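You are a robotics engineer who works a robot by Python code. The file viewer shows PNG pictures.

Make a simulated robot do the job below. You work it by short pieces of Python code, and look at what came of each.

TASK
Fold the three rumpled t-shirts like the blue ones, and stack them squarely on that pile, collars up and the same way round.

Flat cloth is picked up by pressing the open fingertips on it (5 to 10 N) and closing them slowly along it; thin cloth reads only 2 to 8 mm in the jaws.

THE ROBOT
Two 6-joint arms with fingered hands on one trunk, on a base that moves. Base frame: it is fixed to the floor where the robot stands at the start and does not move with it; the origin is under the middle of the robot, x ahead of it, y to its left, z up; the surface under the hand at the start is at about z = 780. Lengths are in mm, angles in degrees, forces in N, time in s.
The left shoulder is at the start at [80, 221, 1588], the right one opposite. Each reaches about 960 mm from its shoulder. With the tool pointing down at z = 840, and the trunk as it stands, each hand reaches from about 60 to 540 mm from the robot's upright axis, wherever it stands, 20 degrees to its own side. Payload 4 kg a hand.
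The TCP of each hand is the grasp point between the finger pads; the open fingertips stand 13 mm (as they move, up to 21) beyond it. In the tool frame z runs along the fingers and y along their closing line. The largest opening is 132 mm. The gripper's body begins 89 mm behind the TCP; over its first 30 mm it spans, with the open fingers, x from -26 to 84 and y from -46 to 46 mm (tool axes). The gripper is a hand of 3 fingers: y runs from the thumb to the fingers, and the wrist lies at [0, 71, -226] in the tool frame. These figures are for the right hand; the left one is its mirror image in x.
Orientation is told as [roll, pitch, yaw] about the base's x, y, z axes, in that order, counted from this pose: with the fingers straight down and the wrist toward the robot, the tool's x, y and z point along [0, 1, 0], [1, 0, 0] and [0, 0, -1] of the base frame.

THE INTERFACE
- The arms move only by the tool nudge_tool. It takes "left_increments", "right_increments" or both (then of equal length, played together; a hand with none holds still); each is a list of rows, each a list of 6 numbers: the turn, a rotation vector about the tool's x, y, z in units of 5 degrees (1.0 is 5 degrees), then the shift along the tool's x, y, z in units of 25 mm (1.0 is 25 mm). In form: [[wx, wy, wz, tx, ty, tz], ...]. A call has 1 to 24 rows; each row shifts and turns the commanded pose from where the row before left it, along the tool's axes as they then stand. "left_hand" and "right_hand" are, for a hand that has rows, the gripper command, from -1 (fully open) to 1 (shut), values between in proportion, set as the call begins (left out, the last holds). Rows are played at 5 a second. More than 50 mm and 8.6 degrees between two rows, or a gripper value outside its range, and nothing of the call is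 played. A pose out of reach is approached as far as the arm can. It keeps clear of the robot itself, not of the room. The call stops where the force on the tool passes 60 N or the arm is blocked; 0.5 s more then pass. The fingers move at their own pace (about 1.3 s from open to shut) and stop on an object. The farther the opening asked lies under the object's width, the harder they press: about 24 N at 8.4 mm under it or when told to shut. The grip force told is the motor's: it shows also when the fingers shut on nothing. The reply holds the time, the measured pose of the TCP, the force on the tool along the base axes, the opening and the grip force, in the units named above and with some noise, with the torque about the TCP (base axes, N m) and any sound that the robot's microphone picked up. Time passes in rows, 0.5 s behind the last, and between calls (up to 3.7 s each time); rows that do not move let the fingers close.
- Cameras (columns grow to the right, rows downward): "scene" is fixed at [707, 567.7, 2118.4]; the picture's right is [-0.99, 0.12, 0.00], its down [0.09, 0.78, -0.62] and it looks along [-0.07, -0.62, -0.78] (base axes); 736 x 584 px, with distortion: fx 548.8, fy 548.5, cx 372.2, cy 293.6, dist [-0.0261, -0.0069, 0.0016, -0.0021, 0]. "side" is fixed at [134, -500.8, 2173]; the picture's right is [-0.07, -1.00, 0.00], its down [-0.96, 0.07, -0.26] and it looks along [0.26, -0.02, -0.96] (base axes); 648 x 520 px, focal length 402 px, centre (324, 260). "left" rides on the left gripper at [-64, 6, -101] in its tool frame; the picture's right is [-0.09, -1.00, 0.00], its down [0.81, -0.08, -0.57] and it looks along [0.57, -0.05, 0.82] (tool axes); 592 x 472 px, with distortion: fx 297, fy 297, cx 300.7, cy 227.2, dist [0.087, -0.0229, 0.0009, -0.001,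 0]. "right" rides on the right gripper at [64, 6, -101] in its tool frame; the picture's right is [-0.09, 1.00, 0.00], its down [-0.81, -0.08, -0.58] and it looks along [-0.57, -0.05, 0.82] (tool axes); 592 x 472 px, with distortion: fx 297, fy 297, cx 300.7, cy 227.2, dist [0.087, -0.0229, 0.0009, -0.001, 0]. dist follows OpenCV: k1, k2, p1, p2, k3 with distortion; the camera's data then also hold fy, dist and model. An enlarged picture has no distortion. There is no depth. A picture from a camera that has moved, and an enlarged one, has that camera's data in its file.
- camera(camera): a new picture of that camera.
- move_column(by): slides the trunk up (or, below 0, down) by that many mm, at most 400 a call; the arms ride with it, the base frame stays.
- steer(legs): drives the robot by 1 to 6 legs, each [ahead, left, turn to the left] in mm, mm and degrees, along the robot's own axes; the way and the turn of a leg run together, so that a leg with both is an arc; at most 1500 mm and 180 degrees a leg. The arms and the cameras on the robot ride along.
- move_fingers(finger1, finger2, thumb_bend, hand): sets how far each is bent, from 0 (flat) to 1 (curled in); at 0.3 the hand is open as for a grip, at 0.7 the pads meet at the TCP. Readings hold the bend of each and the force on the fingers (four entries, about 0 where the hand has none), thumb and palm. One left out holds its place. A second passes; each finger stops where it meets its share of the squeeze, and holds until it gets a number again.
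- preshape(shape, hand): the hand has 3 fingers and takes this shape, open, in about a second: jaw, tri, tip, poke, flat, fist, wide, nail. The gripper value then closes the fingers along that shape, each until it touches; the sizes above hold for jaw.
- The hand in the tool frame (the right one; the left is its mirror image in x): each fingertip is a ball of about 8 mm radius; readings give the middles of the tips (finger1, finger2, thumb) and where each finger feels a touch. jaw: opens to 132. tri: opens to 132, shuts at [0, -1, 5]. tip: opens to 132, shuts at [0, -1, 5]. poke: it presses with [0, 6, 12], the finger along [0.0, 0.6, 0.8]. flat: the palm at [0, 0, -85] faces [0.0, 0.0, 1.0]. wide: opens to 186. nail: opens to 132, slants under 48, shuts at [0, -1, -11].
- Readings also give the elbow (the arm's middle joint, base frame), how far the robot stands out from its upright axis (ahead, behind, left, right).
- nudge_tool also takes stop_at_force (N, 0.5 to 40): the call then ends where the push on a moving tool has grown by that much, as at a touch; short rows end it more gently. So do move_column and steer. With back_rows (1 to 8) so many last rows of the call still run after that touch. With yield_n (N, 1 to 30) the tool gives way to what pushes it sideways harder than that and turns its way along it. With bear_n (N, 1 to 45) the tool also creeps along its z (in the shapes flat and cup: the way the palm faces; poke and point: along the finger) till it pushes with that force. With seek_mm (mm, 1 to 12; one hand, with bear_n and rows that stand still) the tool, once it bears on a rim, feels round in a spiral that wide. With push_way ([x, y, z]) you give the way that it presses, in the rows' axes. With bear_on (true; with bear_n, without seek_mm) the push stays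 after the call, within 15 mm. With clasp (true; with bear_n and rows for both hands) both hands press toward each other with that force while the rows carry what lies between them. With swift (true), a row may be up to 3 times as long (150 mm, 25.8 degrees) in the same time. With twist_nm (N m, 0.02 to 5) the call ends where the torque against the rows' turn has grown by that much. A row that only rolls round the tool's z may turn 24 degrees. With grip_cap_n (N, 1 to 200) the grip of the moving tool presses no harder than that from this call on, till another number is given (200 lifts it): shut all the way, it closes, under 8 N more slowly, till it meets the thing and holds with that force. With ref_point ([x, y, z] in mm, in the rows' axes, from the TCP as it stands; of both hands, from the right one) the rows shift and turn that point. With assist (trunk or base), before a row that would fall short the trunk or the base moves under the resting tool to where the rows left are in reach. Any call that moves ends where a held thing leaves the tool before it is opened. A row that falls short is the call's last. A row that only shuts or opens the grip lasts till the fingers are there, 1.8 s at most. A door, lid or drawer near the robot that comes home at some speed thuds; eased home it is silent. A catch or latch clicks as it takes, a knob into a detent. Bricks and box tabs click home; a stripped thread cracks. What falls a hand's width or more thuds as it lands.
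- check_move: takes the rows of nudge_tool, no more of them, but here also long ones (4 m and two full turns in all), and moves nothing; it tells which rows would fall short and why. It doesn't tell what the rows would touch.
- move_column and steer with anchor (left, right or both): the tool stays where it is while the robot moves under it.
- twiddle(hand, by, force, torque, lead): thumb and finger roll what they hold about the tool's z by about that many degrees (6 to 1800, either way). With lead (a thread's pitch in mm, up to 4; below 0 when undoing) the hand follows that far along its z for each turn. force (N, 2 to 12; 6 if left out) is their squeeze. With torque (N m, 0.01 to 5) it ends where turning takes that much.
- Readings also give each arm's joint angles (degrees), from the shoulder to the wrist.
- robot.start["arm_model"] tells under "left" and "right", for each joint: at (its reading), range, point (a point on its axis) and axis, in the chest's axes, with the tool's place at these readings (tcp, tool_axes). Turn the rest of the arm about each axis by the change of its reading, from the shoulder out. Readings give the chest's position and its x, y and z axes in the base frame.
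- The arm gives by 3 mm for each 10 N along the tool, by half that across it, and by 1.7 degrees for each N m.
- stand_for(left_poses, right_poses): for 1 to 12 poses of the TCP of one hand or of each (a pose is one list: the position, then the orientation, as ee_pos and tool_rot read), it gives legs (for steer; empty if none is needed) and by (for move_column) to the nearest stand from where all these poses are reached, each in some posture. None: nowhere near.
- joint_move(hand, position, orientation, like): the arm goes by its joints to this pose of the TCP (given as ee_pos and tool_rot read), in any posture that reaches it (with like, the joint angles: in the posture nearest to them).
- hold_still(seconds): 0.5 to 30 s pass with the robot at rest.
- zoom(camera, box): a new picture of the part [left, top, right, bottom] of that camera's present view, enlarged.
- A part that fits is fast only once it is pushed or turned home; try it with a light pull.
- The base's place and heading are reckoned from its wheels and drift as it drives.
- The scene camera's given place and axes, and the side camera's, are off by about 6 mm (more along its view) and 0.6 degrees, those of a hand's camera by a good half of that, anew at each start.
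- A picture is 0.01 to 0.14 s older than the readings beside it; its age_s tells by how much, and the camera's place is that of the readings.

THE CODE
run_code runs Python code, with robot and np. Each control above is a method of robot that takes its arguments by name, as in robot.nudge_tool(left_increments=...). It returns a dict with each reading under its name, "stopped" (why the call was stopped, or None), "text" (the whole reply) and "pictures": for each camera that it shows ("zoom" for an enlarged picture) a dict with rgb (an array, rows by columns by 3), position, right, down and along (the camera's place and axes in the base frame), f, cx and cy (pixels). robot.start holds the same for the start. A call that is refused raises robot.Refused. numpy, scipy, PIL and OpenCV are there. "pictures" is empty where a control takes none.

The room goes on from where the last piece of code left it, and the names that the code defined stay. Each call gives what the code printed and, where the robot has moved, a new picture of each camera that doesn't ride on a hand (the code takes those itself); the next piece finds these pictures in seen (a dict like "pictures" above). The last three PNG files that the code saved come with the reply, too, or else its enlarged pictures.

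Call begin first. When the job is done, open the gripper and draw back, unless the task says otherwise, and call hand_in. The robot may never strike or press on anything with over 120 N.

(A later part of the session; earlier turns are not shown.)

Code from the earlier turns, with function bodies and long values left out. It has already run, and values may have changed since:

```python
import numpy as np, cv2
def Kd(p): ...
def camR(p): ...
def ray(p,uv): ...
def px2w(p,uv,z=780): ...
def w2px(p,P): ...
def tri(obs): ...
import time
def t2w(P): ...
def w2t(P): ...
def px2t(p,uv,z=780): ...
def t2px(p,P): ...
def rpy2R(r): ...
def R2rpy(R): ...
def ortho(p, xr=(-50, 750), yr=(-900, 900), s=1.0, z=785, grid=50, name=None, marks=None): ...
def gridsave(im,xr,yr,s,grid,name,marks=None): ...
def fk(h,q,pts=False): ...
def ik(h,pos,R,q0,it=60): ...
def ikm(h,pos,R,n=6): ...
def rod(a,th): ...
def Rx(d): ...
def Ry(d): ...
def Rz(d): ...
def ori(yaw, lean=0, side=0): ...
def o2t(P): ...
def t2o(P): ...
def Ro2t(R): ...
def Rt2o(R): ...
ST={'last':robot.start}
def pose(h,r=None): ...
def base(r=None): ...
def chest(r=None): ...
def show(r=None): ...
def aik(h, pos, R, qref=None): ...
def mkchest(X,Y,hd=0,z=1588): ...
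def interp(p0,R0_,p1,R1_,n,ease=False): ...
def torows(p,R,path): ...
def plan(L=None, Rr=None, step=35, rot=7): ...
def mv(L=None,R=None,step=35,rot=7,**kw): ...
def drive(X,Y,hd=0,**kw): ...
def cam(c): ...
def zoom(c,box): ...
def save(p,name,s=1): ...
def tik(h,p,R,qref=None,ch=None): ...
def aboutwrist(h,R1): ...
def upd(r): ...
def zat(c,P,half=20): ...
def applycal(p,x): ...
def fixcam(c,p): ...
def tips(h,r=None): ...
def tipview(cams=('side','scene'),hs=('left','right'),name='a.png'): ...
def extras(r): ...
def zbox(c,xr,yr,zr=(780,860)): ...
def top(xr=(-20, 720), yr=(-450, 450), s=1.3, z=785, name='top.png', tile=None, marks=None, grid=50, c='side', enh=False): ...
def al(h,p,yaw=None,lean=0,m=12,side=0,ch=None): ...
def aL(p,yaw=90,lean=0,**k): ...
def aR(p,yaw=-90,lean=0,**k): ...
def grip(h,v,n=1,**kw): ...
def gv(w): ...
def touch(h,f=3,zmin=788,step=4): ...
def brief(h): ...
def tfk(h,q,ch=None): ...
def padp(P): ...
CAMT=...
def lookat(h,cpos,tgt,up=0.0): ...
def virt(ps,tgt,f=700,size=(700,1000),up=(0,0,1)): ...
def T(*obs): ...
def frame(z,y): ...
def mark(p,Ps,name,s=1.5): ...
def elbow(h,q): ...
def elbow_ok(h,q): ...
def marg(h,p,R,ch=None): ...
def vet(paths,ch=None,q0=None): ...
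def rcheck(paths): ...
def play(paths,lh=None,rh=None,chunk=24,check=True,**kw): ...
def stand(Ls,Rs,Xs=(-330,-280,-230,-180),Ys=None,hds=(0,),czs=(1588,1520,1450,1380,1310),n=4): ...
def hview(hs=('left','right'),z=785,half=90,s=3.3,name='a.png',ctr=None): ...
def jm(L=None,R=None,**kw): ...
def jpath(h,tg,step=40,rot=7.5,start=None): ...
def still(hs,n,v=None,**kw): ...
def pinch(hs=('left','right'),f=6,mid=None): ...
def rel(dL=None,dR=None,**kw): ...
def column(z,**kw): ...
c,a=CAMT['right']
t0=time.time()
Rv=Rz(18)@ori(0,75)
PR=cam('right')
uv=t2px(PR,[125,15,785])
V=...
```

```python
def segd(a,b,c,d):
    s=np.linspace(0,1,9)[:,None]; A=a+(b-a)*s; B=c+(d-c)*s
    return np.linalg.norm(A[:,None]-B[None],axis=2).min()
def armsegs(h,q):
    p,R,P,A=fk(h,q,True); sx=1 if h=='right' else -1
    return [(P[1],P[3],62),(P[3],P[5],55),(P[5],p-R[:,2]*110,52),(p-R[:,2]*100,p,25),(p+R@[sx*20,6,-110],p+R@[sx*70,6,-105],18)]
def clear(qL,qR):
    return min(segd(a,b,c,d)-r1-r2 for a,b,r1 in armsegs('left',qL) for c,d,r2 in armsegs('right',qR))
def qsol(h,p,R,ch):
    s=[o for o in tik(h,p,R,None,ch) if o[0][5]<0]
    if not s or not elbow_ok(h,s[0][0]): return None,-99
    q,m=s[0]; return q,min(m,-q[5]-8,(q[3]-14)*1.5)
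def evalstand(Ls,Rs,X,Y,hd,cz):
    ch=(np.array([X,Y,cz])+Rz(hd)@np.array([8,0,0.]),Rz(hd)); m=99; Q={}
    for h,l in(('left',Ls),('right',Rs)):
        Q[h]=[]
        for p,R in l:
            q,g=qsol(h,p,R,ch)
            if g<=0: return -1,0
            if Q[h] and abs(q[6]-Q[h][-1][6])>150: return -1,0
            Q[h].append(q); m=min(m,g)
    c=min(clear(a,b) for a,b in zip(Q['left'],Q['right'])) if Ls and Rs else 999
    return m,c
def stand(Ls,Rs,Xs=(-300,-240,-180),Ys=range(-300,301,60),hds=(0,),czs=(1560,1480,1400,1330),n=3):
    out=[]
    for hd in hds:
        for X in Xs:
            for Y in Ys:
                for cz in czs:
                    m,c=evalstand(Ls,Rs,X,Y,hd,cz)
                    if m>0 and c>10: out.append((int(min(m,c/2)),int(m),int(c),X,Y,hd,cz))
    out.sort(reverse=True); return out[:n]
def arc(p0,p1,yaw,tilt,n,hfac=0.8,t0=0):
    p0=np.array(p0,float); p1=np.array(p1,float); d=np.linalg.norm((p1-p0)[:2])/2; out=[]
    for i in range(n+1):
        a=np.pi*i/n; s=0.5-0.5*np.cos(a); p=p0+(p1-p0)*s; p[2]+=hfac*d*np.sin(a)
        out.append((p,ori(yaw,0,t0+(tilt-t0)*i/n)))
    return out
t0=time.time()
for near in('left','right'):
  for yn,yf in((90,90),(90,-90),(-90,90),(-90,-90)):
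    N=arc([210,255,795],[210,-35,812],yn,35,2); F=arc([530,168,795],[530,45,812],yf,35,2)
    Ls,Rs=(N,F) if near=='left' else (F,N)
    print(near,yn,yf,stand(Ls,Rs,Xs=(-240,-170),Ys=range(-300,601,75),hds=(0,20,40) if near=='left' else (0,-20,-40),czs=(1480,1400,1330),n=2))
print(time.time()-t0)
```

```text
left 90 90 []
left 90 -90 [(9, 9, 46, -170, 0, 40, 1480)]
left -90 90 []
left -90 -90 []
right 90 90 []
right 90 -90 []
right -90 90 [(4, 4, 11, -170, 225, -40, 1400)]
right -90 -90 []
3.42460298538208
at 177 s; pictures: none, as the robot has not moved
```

```python
def arc(p0,p1,yaw,tilt,n,hfac=0.8,t0=0,lean0=0,lean1=0,yaw1=None):
    p0=np.array(p0,float); p1=np.array(p1,float); d=np.linalg.norm((p1-p0)[:2])/2; out=[]
    if yaw1 is None: yaw1=yaw
    for i in range(n+1):
        a=np.pi*i/n; s=0.5-0.5*np.cos(a); p=p0+(p1-p0)*s; p[2]+=hfac*d*np.sin(a); u=i/n
        out.append((p,Rx(t0+(tilt-t0)*u)@ori(yaw+(yaw1-yaw)*u,lean0+(lean1-lean0)*min(1,2*u))))
    return out
def armbest(h,opts,ch):
    res=[]
    for key,l in opts:
        m=99;Q=[]
        for p,R in l:
            q,g=qsol(h,p,R,ch); m=min(m,g)
            if m<=3: break
            if Q and abs(q[6]-Q[-1][6])>150: m=-1; break
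            Q.append(q)
        if m>3: res.append((m,key,Q))
    res.sort(key=lambda r:-r[0]); return res
def search(optL,optR,stands,n=5):
    out=[]
    for X,Y,hd,cz in stands:
        ch=(np.array([X,Y,cz])+Rz(hd)@np.array([8,0,0.]),Rz(hd))
        a=armbest('left',optL,ch)
        if not a: continue
        b=armbest('right',optR,ch)
        for mL,kL,QL in a[:3]:
            for mR,kR,QR in b[:3]:
                c=min(clear(x,y) for x,y in zip(QL,QR))
                out.append((int(min(mL,mR,c/2)),int(mL),int(mR),int(c),kL,kR,(X,Y,hd,cz)))
    out.sort(key=lambda o:-o[0]); return out[:n]
t0=time.time()
oN=[((y,l),arc([210,255,795],[210,-35,812],y,30,2,lean1=l)) for y in(90,-90,120,-120) for l in(0,20)]
oF=[((y,l),arc([530,168,795],[530,45,812],y,30,2,lean1=l)) for y in(90,-90,120,-120) for l in(0,20)]
for hds,a,b in(((0,20,40),oN,oF),((0,-20,-40),oF,oN)):
    for o in search(a,b,[(X,Y,hd,cz) for X in(-220,-150) for Y in range(-150,451,100) for hd in hds for cz in(1480,1400)]): print(o)
print(time.time()-t0)
```

```text
(23, 23, 27, 82, (120, 20), (-90, 0), (-150, -50, 40, 1480))
(22, 22, 30, 65, (120, 20), (-90, 0), (-150, -150, 40, 1400))
(21, 22, 30, 42, (120, 20), (-90, 20), (-150, -150, 40, 1400))
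(21, 21, 27, 52, (90, 20), (-90, 0), (-150, -50, 40, 1480))
(20, 22, 20, 47, (120, 20), (-120, 0), (-150, -150, 40, 1400))
(32, 37, 32, 64, (90, 20), (-120, 20), (-150, 250, -40, 1480))
(23, 24, 27, 47, (90, 20), (-120, 20), (-220, 150, -40, 1480))
(20, 20, 24, 67, (90, 20), (-90, 20), (-150, 150, -20, 1480))
(19, 20, 19, 55, (90, 20), (-120, 0), (-150, 150, -20, 1480))
(19, 20, 19, 80, (90, 20), (-120, 20), (-150, 350, -40, 1400))
5.839665174484253
at 177 s; pictures: none, as the robot has not moved
```

```python
def robp(x,y,z):
    b=base(); return np.array([b[0],b[1],0])+Rz(b[2])@np.array([x,y,z],float)
def ready(hs=('left','right'),dz=-430,y=230,x=460,**kw):
    b=base(); cz=ST['last']['chest position'][2]; a={}
    if 'left' in hs: a['L']=(robp(x,y,cz+dz),Rz(b[2])@ori(105,35))
    if 'right' in hs: a['R']=(robp(x,-y,cz+dz),Rz(b[2])@ori(-105,35))
    return jm(**a,**kw)
def goto(X,Y,hd,cz=None):
    b=base(); legs=[]
    d=Rz(-b[2])@np.array([X-b[0],Y-b[1],0])
    if np.linalg.norm(d)>4: legs.append([float(d[0]),float(d[1]),0])
    if abs(hd-b[2])>0.7: legs.append([0,0,float(hd-b[2])])
    if cz is not None and cz>ST['last']['chest position'][2]+5: column(cz)
    if legs:
        r=upd(robot.steer(legs=legs))
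        if r['stopped']: show(); raise Exception(r['stopped'])
    if cz is not None and cz<ST['last']['chest position'][2]-5: column(cz)
t0=time.time()
mv(R=(np.array([-10,-30,900.]),None)); ready()
goto(-160,230,-40,1480); show()
GN=np.array([194,186,795.]); GF=np.array([528,163,795.])
jm(L=(GF+[0,0,60],ori(90)),R=(GN+[0,0,60],ori(-100)),lh=gv(46),rh=gv(46)); show(); print(time.time()-t0)
hview()
save(np.hstack([ST['camleft']['rgb'],ST['camright']['rgb']]),'b.png')
```

```text
t=188.0 stopped: None base [-153.9  228.   -39.9] chestz 1477.8
  left [ 342.   111.3 1052. ] rpy [-34.   8.  62.] F [-0.3 -0.4 -0.8] w 28.6 g 0.0 q [ 18 -18 134  51 -85  84]
  right [  44.9 -242.2 1050.6] rpy [  34.    9. -142.] F [-0.  -0.3 -1. ] w 6.7 g 0.0 q [ 19 -18 134  51 -85  83]
t=191.6 stopped: None base [-153.8  228.1  -39.9] chestz 1479.4
  left [528.2 162.7 854.9] rpy [ 0.  0. 90.] F [ 0.4 -0.4  0.5] w 46.0 g 0.1 q [ 27  18  70  40 -79  99]
  right [197.3 185.9 853.3] rpy [   0.   -0. -100.] F [-0.   0.4 -0.6] w 45.3 g 0.0 q [-54   8  83  37 -75 110]
12.160485982894897
at 192 s; pictures: scene, side, a.png, b.png
```

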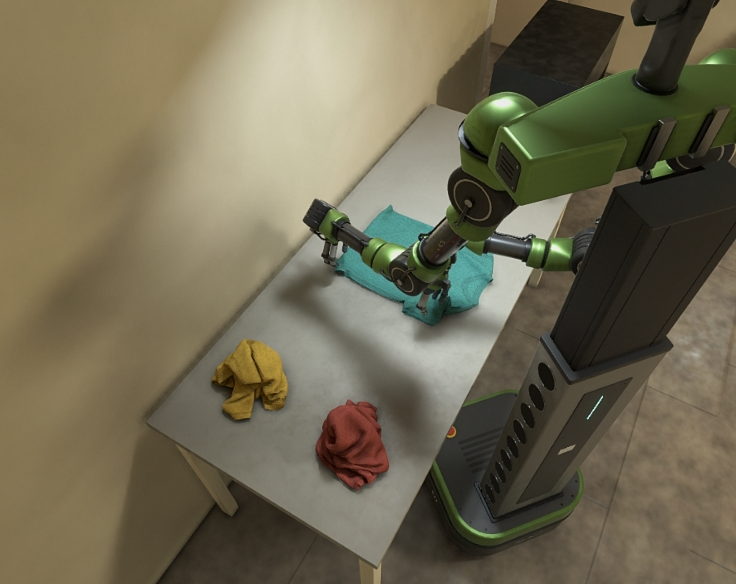

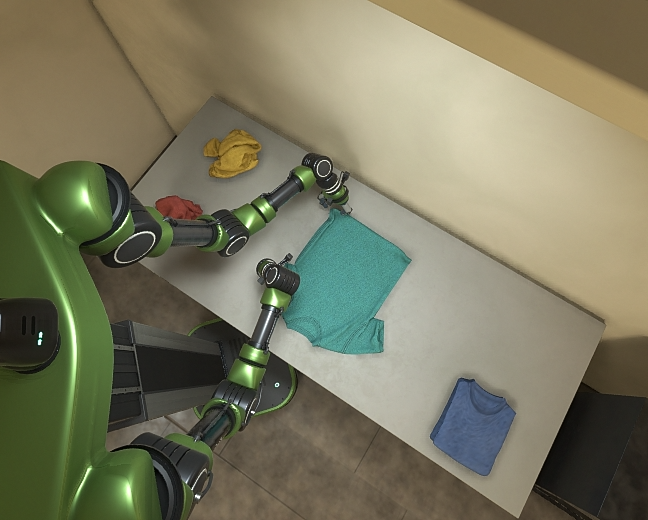

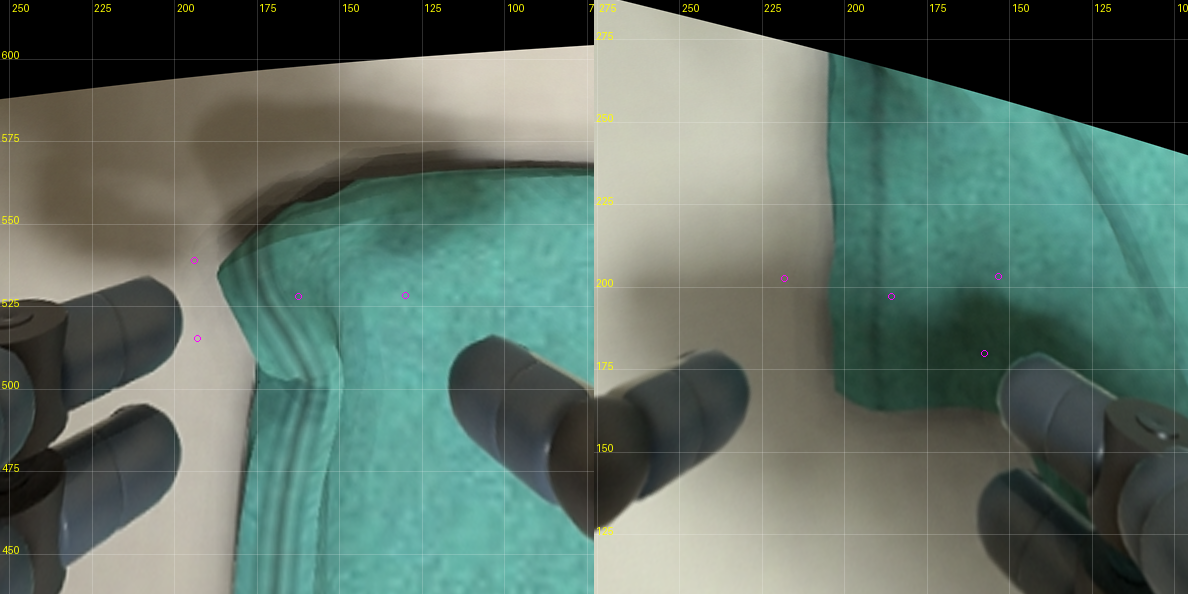

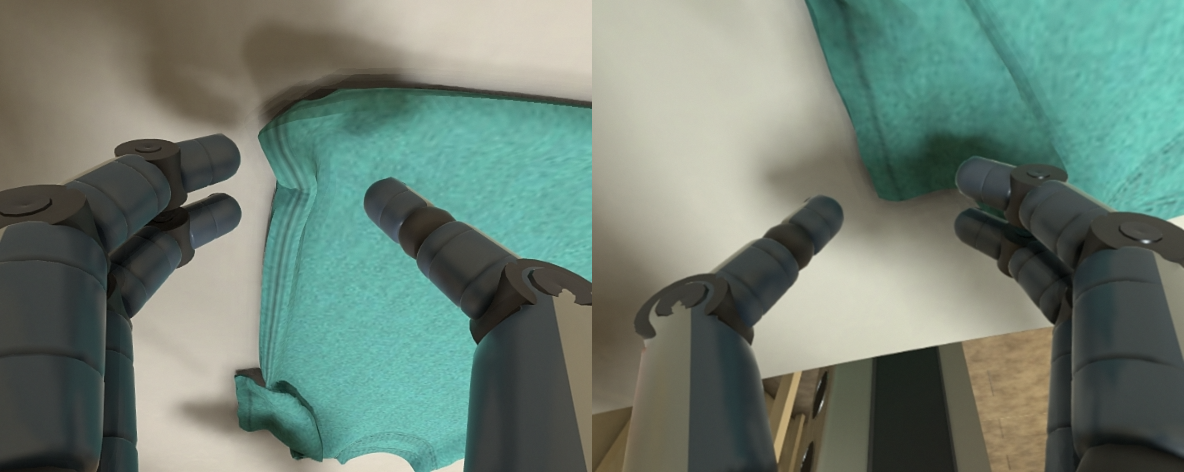

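```python
def pinch(hs=('left','right'),f=6,n0=7):
    still(hs,n0,bear_n=f)
    for h in hs: brief(h)
    still(hs,7,1,bear_n=f)
    for h in hs: brief(h)
t0=time.time()
mv(L=([530,168,800],None),R=([192,194,800],None),step=20,lh=gv(40),rh=gv(36))
pinch()
mv(L=[([530,170,806],None),([530,172,806],None)],R=[([196,215,815],ori(-105)),([206,256,812],ori(-112))],step=15); show(); print(time.time()-t0)
save(np.hstack([cam('left')['rgb'],cam('right')['rgb']]),'b.png')
save(zbox('scene',(60,560),(0,300),(780,800)),'a.png',1.3)
```

```text
left t 194.8 [530.2 167.7 796. ] F [-0.9  1.2  7.4] w 38.0 g 0.0 [0.0, 0.0, 0.1, 0.1, 0.0, 0.1]
    right t 194.8 [192.1 197.7 795.3] F [-0.6 -0.6  6. ] w 37.4 g 0.0 [0.0, 0.1, 0.0, 0.0, 0.0, 0.0]
    left t 197.1 [531.8 169.5 795.4] F [-1.  -1.4  4. ] w 0.0 g 24.5 [0.0, 0.1, 0.0, 0.0, 0.0, 0.1]
    right t 197.1 [191.4 196.4 794.7] F [-0.5 -0.4  5. ] w 0.0 g 23.9 [0.0, 0.0, 0.0, 0.1, 0.0, 0.1]
t=199.2 stopped: None base [-153.9  228.   -39.9] chestz 1479.3
  left [529.1 170.6 804. ] rpy [ 0.  0. 90.] F [0.4 0.5 1. ] w 0.0 g 23.5 q [ 28  20  58  41 -73  91]
  right [206.6 256.9 811.8] rpy [  -0.    0. -112.] F [ 0.5 -0.1 -0.2] w 0.0 g 24.5 q [-63  12  70  33 -57 123]
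64.34127187728882
at 199 s; pictures: scene, side, b.png, a.png
```

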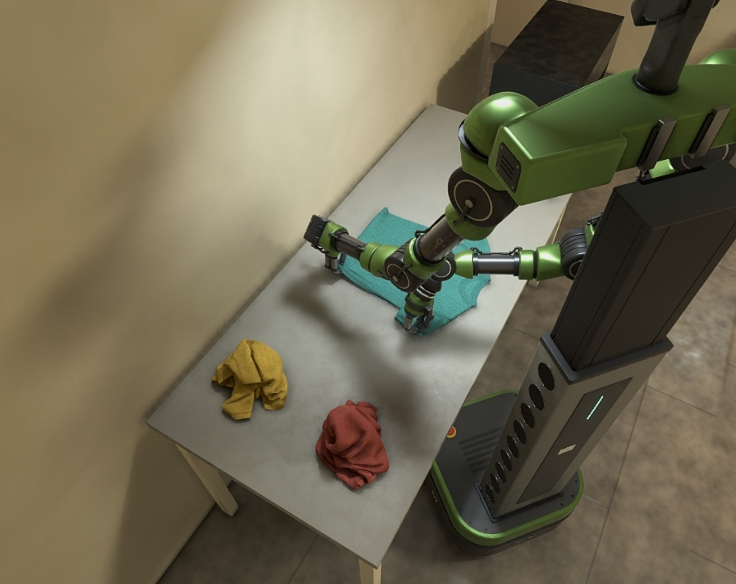

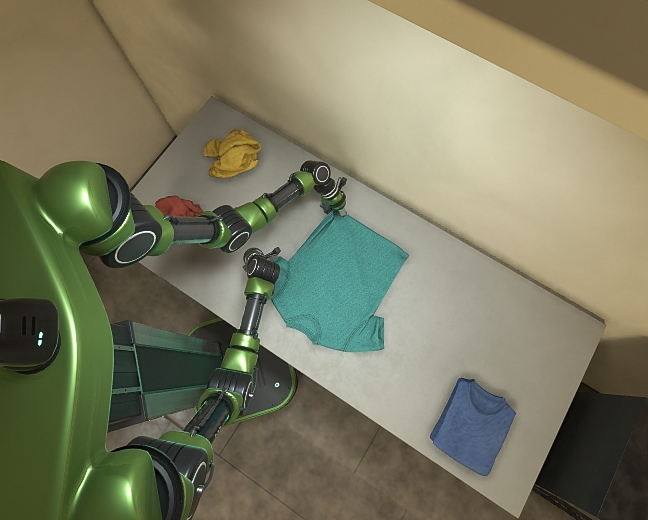

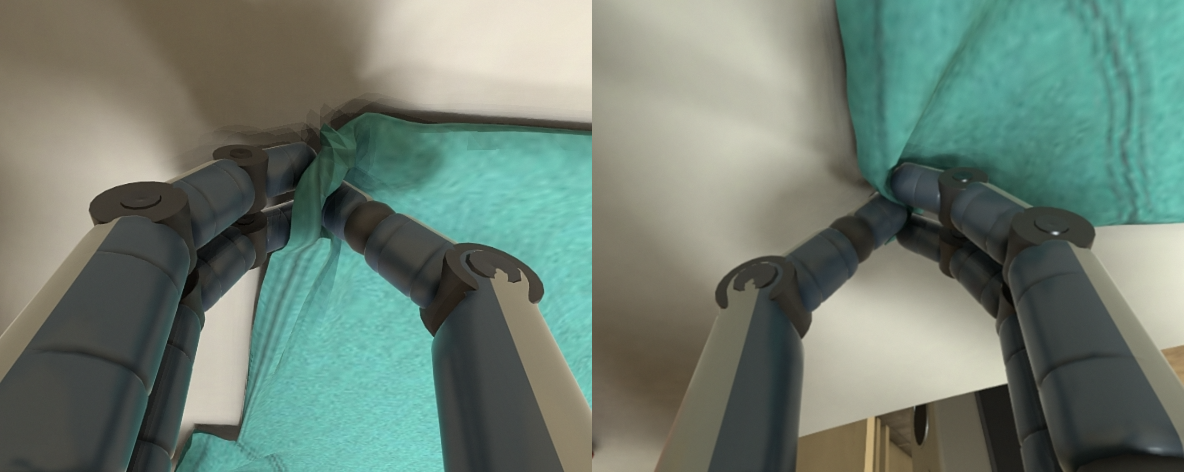

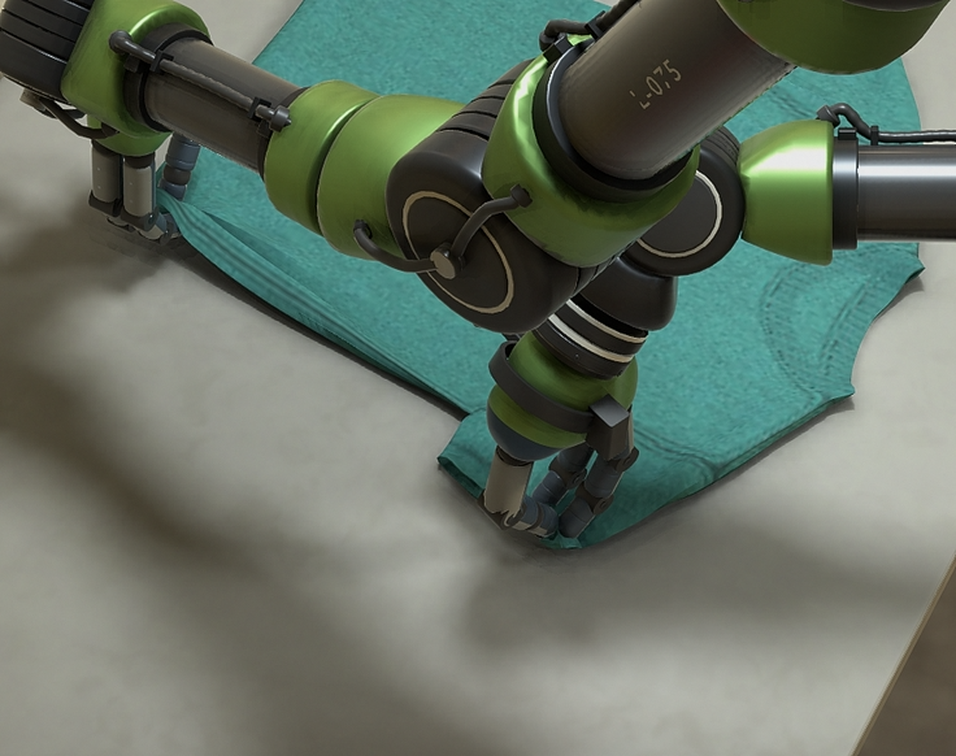

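```python
top((40,600),(-270,300),1.4,name='a.png',enh=True)
```

```text
at 199 s; pictures: a.png
```

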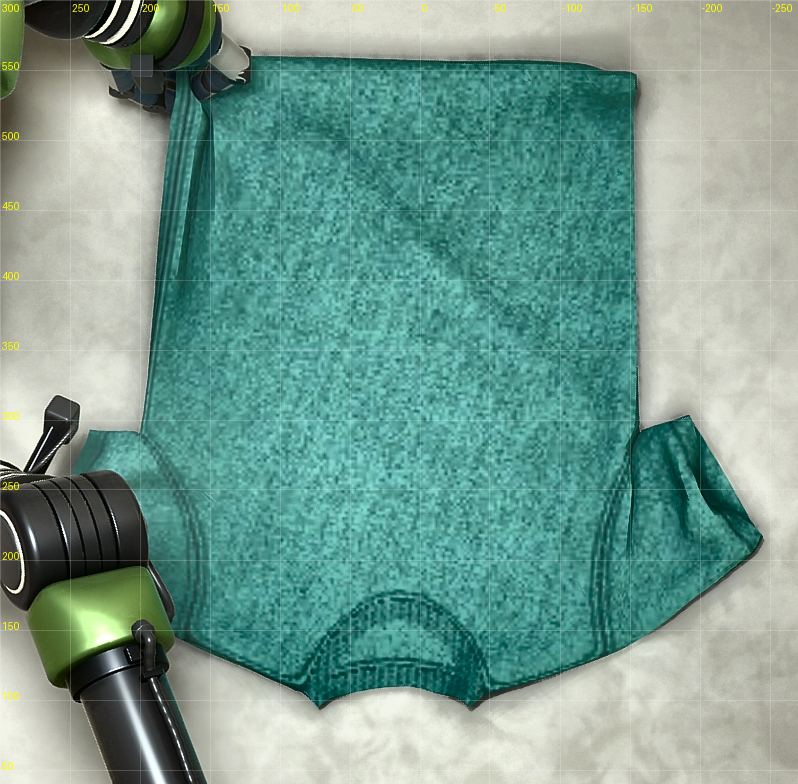

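```python
t0=time.time()
pL=pose('left')[0]; pR=pose('right')[0]
PLf=arc(pL,[530,72,812],90,32,16,hfac=0.8,lean1=15)[1:]
PRf=arc(pR,[206,-22,814],-112,32,16,hfac=0.72,lean1=18,yaw1=-95)[1:]
play({'left':PLf,'right':PRf}); show(); print(time.time()-t0)
top((40,600),(-200,250),1.4,name='a.png',enh=True)
save(np.hstack([cam('left')['rgb'],cam('right')['rgb']]),'b.png')
```

```text
t=204.1 stopped: None base [-153.9  228.   -39.9] chestz 1478.9
  left [529.1  74.2 812.2] rpy [-15. -32.  90.] F [-1.  -0.1 -0.1] w 0.0 g 23.5 q [  2  30  44   0 -58 118]
  right [203.1 -22.4 812. ] rpy [ 15.  33. -96.] F [-0.8  0.3  0.2] w 0.0 g 23.7 q [-11  12  57  71 -95  53]
57.18243861198425
at 204 s; pictures: scene, side, a.png, b.png
```

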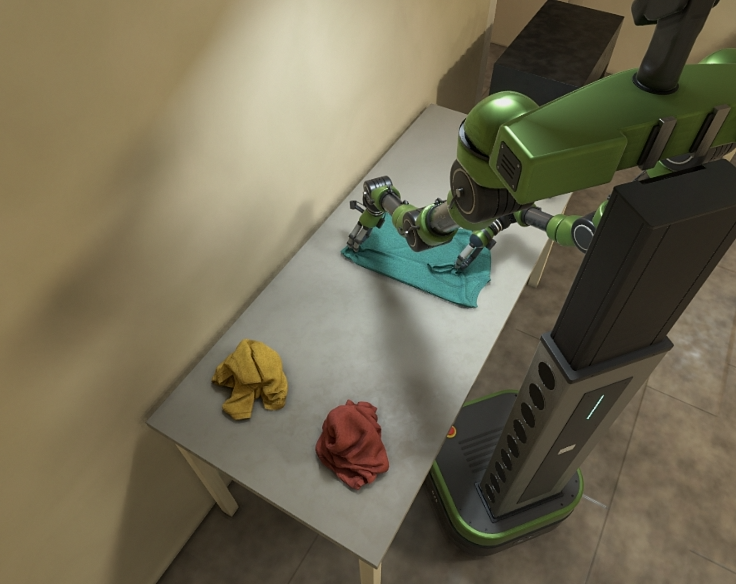

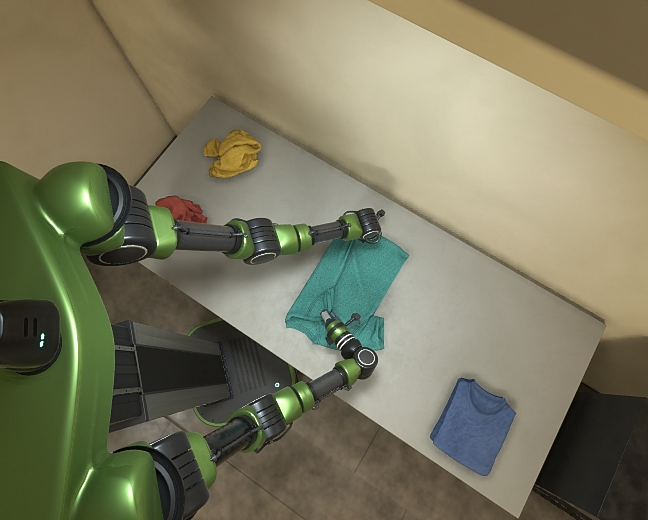

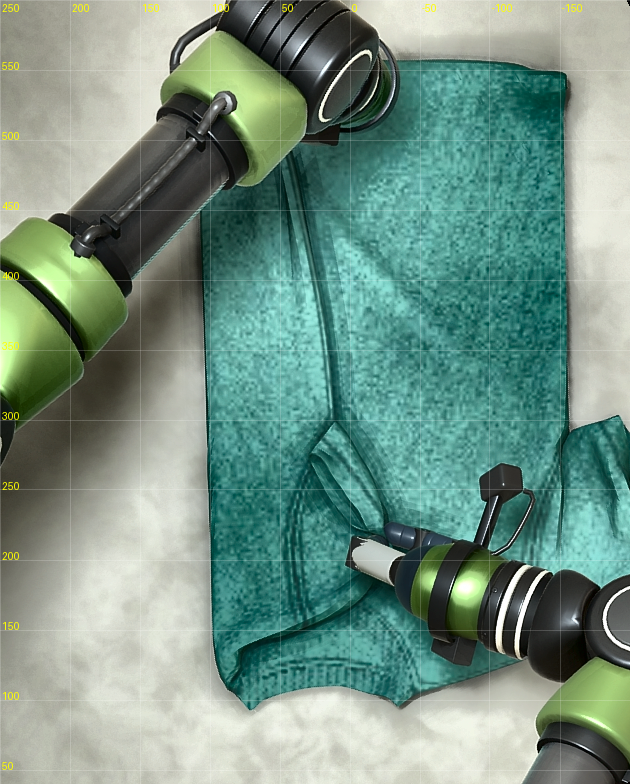

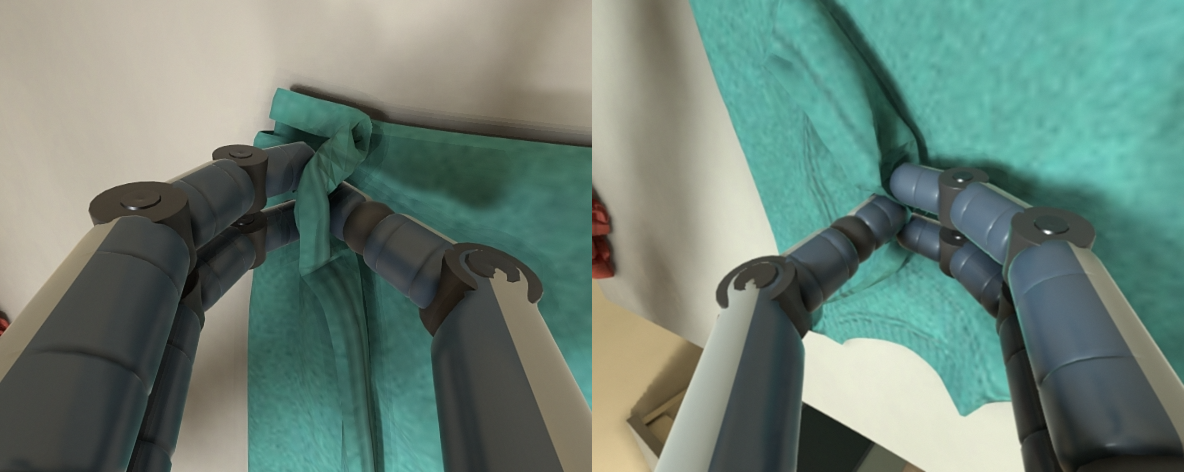

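```python
t0=time.time()
AL=arc([530,172,804],[530,90,812],90,32,16,hfac=0.75,lean1=15)
AR=arc([206,257,812],[206,4,812],-112,32,16,hfac=0.74,lean1=18,yaw1=-95)
iL=[AL[i] for i in(15,14,13,12,11,10,9,8,7,6,7,8,9,10,11,12,13,14,15,16)]
iR=[AR[i] for i in(15,14,13,12,11,10,9,8,7,6,7,8,9,10,11,12,13,14,15,16)]
play({'left':iL,'right':iR}); show(); print(time.time()-t0)
top((40,600),(-200,250),1.4,name='a.png',enh=True)
hview(('left',),name='b.png',z=795)
```

```text
t=208.7 stopped: None base [-153.9  228.   -39.9] chestz 1478.9
  left [529.9  88.7 811.8] rpy [-15. -32.  90.] F [-0.1  0.   1. ] w 0.0 g 24.0 q [  3  28  47   0 -60 118]
  right [207.6   3.7 812.2] rpy [ 15.  34. -96.] F [ 0.4 -0.2  0.4] w 0.0 g 24.6 q [-14  10  58  73 -92  54]
60.78170967102051
at 209 s; pictures: scene, side, a.png, b.png
```

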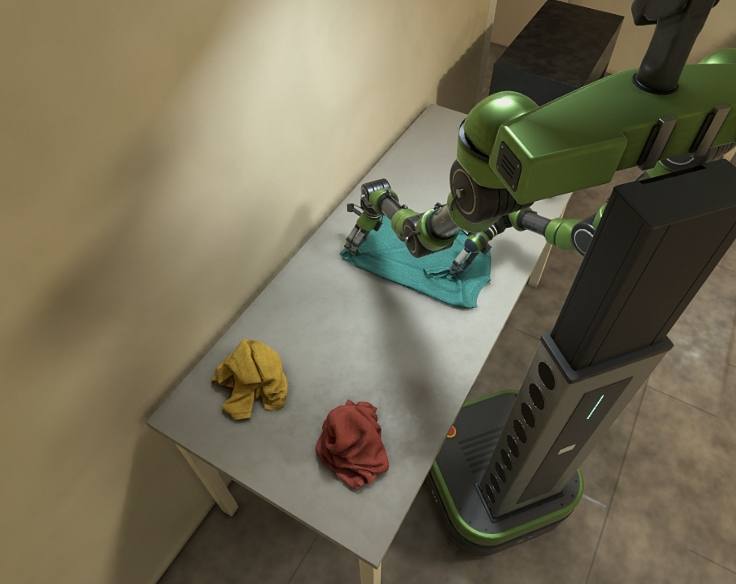

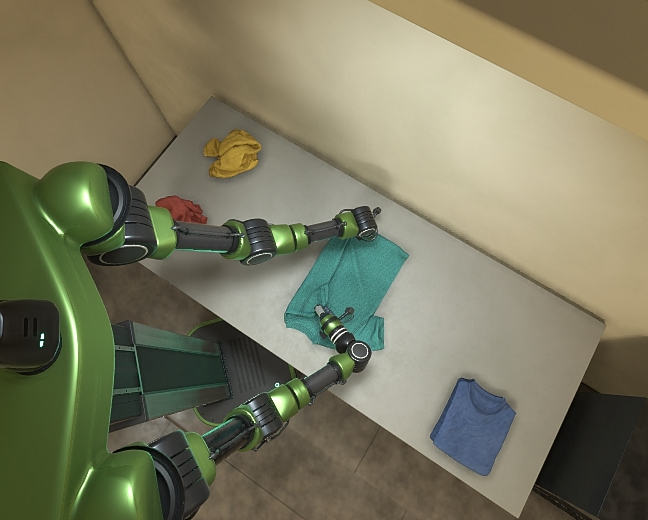

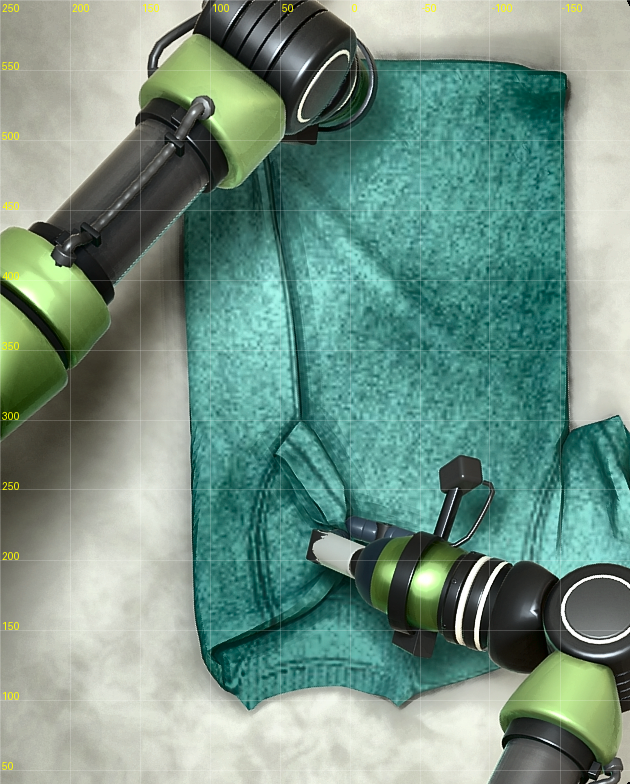

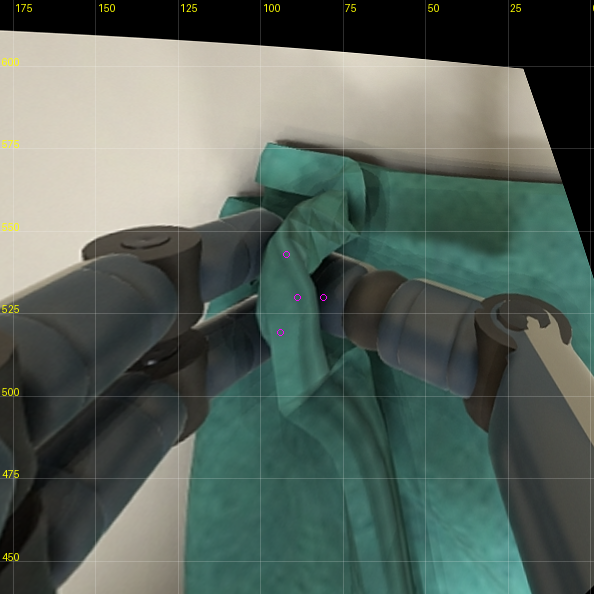

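```python
t0=time.time()
grip(['left','right'],gv(24))
rel([0,-45,2],[0,-40,6],step=12)
rel([-10,-20,70],[0,-20,70],step=35)
show(); print(time.time()-t0)
ready(); goto(-330,-120,0); show()
top((40,600),(-270,200),1.7,name='a.png',enh=True); print(time.time()-t0)
```

```text
t=212.7 stopped: None base [-153.9  228.   -39.9] chestz 1478.9
  left [519.5  23.8 884.5] rpy [-15. -32.  90.] F [0.  0.6 0.6] w 23.3 g 0.1 q [ -2  30  55  -2 -70 124]
  right [205.5 -57.6 889.8] rpy [ 14.  34. -96.] F [-0.2  0.4  0.4] w 23.9 g 0.1 q [  -7   10   72   72 -103   66]
26.198350191116333
t=219.4 stopped: None base [-334.2 -113.5    0. ] chestz 1478.2
  left [ 128.6  112.5 1050.1] rpy [-34.   9. 103.] F [-0.  -0.5 -0.1] w 23.3 g 0.0 q [ 18 -17 133  50 -85  84]
  right [ 127.5 -345.  1049.6] rpy [  34.    9. -102.] F [ 0.7 -0.4  0.4] w 23.9 g 0.0 q [ 17 -17 133  50 -84  84]
43.11325144767761
at 219 s; pictures: scene, side, a.png
```

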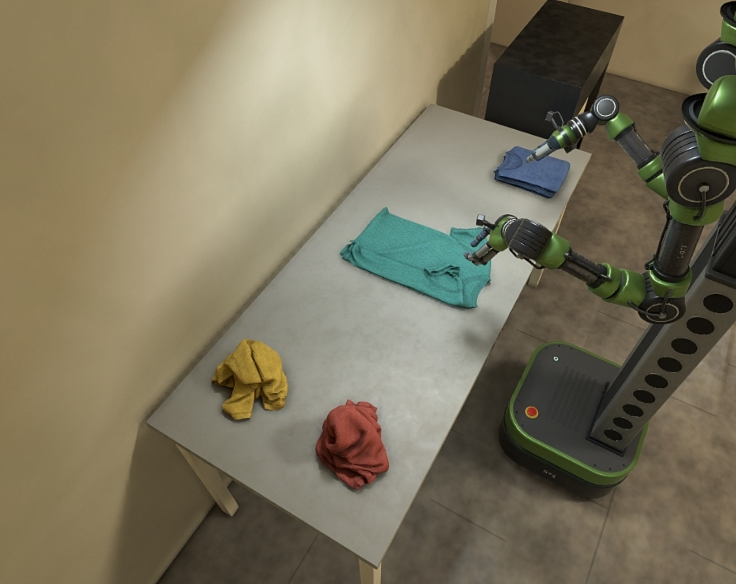

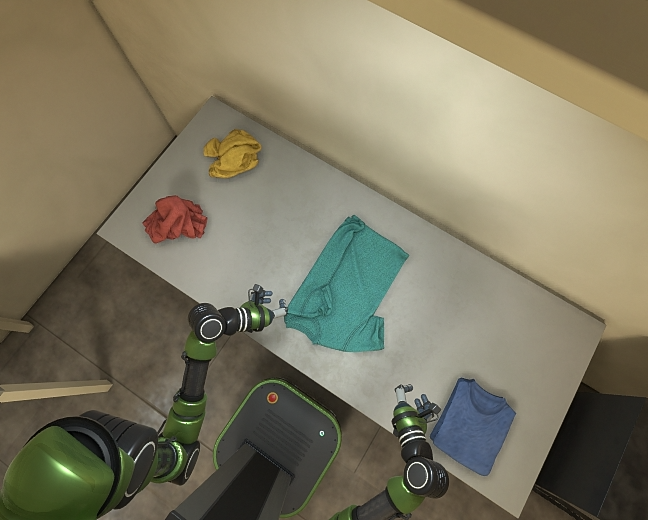

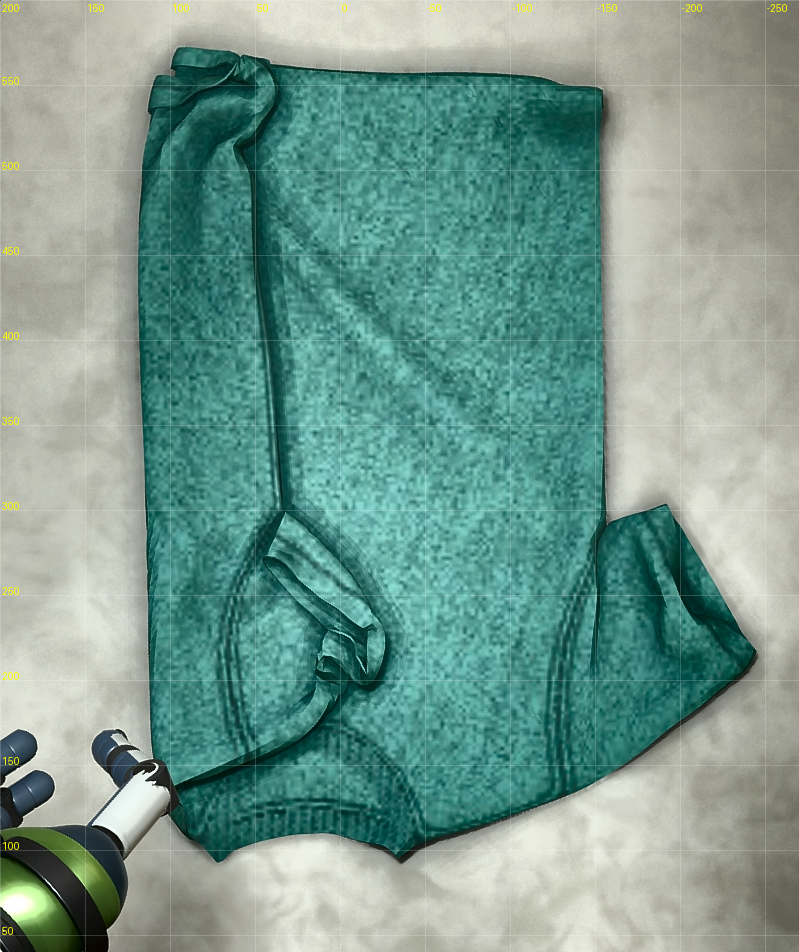

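```python
save(zbox('scene',(450,590),(-170,130),(780,810)),'a.png',1.3)
save(zbox('scene',(150,330),(-60,130),(780,810)),'b.png',1.3)
```

```text
at 219 s; pictures: a.png, b.png
```

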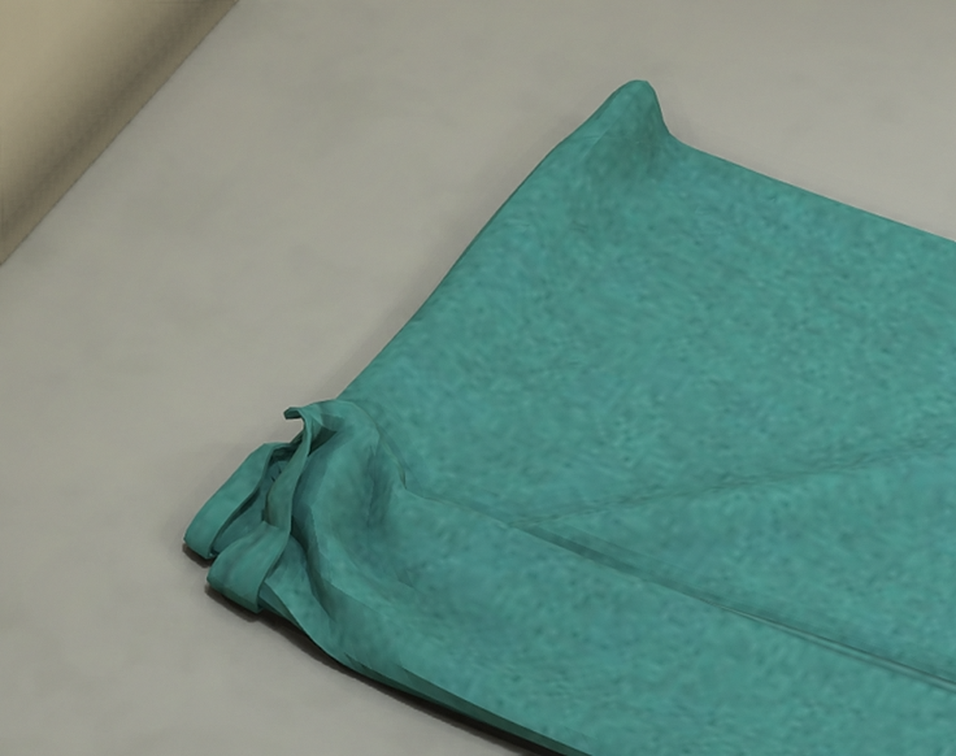

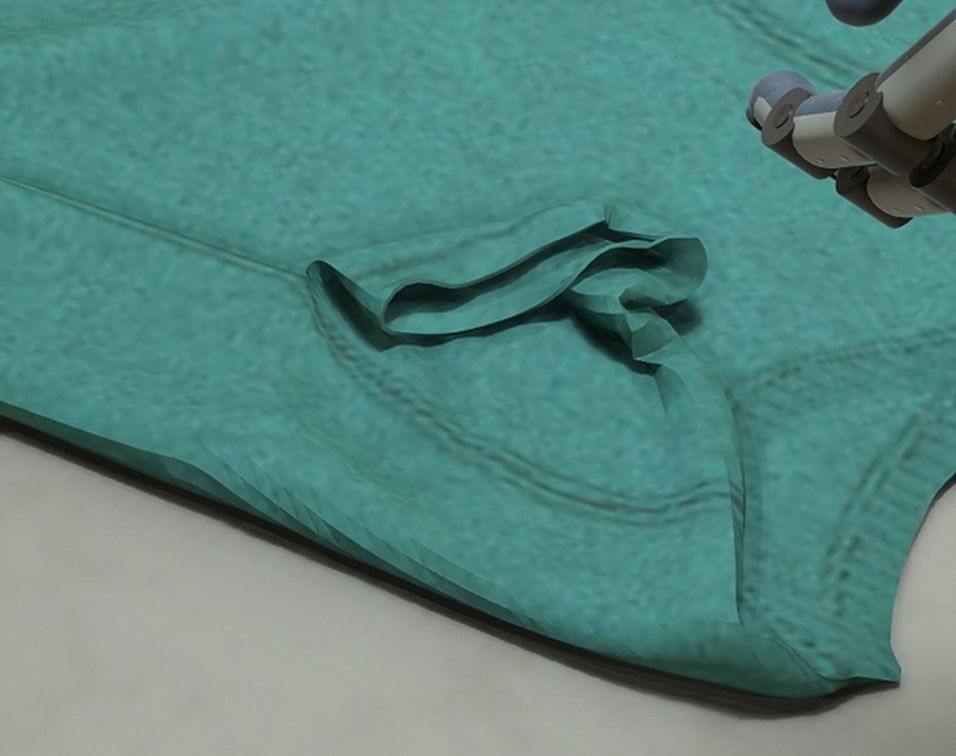

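```python
def fingers(h,f=None,t=None):
    a={}
    if f is not None: a['finger1']=f; a['finger2']=f
    if t is not None: a['thumb_bend']=t
    return upd(robot.move_fingers(hand=h,**a))
t0=time.time()
goto(-200,-100,0,1480)
jm(L=([222,48,850],ori(125)),lh=0.9)
mv(L=([222,48,812],None)); touch('left',2.5,step=3); brief('left')
r=fingers('left',t=0.3); brief('left'); print(r['left_fingertips'])
rel([0,0,60],None); print(time.time()-t0)
save(zbox('scene',(150,330),(-60,130),(780,810)),'b.png',1.3)
save(cam('left'),'a.png',1.3)
```

```text
left t 226.9 [222.2  49.  798.1] F [ 0.  -0.9  1.9] w 5.7 g 0.0 [0.0, 0.0, 0.1, 0.0, 0.1, 0.1]
    left t 228.5 [221.2  50.9 798.7] F [-1.1  1.2  1.8] w 64.9 g 0.0 [0.1, 0.1, 0.0, 0.0, 0.0, 0.0]
[[-11.3, 9.7, 5.3], [11.5, 10.2, 5.5], [-0.1, -69.2, 6.0]]
t=229.8 stopped: stopped in row 2 (left hand): the held thing left the tool; the commanded pose is now the measured one base [-202.9 -103.5    0. ] chestz 1478.6
  left [222.3  48.9 834.9] rpy [ -0.   0. 125.] F [-0.3 -0.4  1. ] w 72.0 g 0.0 q [ -2 -12 101  34 -66 119]
  right [ 261.6 -332.  1049.6] rpy [  34.    9. -102.] F [-0.4 -0.9  0.9] w 23.9 g 0.1 q [ 17 -17 133  50 -84  84]
Traceback (most recent call last):
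  File "code63", line 12, in <module>
    rel([0,0,60],None); print(time.time()-t0)
    ~~~^^^^^^^^^^^^^^^
  File "code40", line 15, in rel
    return mv(L=None if dL is None else (pose('left')[0]+np.array(dL,float),None),R=None if dR is None else (pose('right')[0]+np.array(dR,float),None),**kw)
  File "code32", line 50, in play
    show(); raise Exception('stopped '+str(r['stopped']))
            ^^^^^^^^^^^^^^^^^^^^^^^^^^^^^^^^^^^^^^^^^^^^^
Exception: stopped stopped in row 2 (left hand): the held thing left the tool; the commanded pose is now the measured one
at 230 s; pictures: scene, side
```

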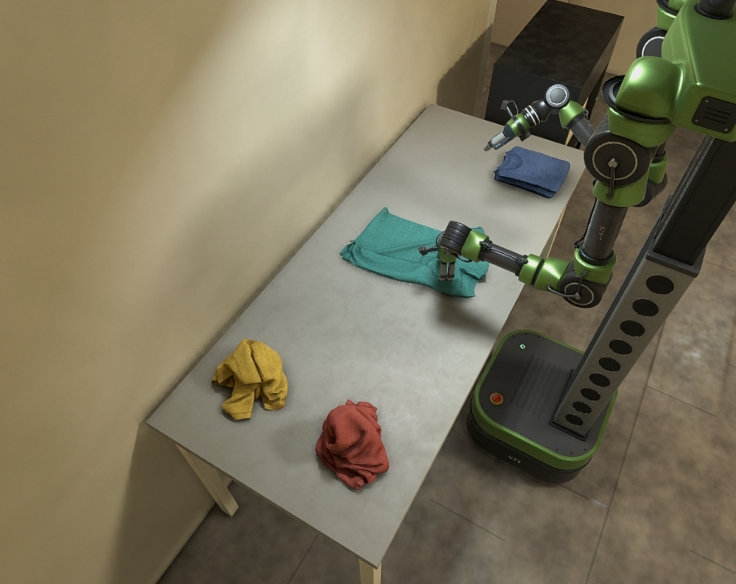

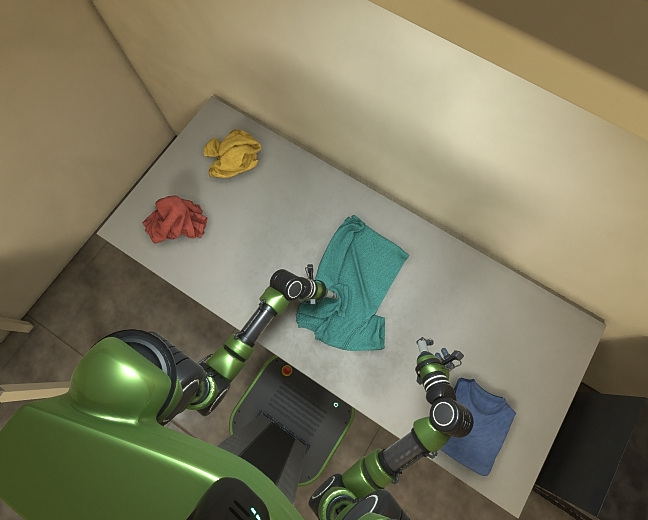

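```python
t0=time.time()
rel([0,0,50],None,lh=gv(70))
mv(L=([200,260,950],ori(115,20)))
top((40,600),(-270,200),1.7,name='a.png',enh=True); print(time.time()-t0)
save(zbox('scene',(80,400),(-60,130),(780,810)),'b.png',1.3)
```

```text
21.40906834602356
at 233 s; pictures: scene, side, a.png, b.png
```

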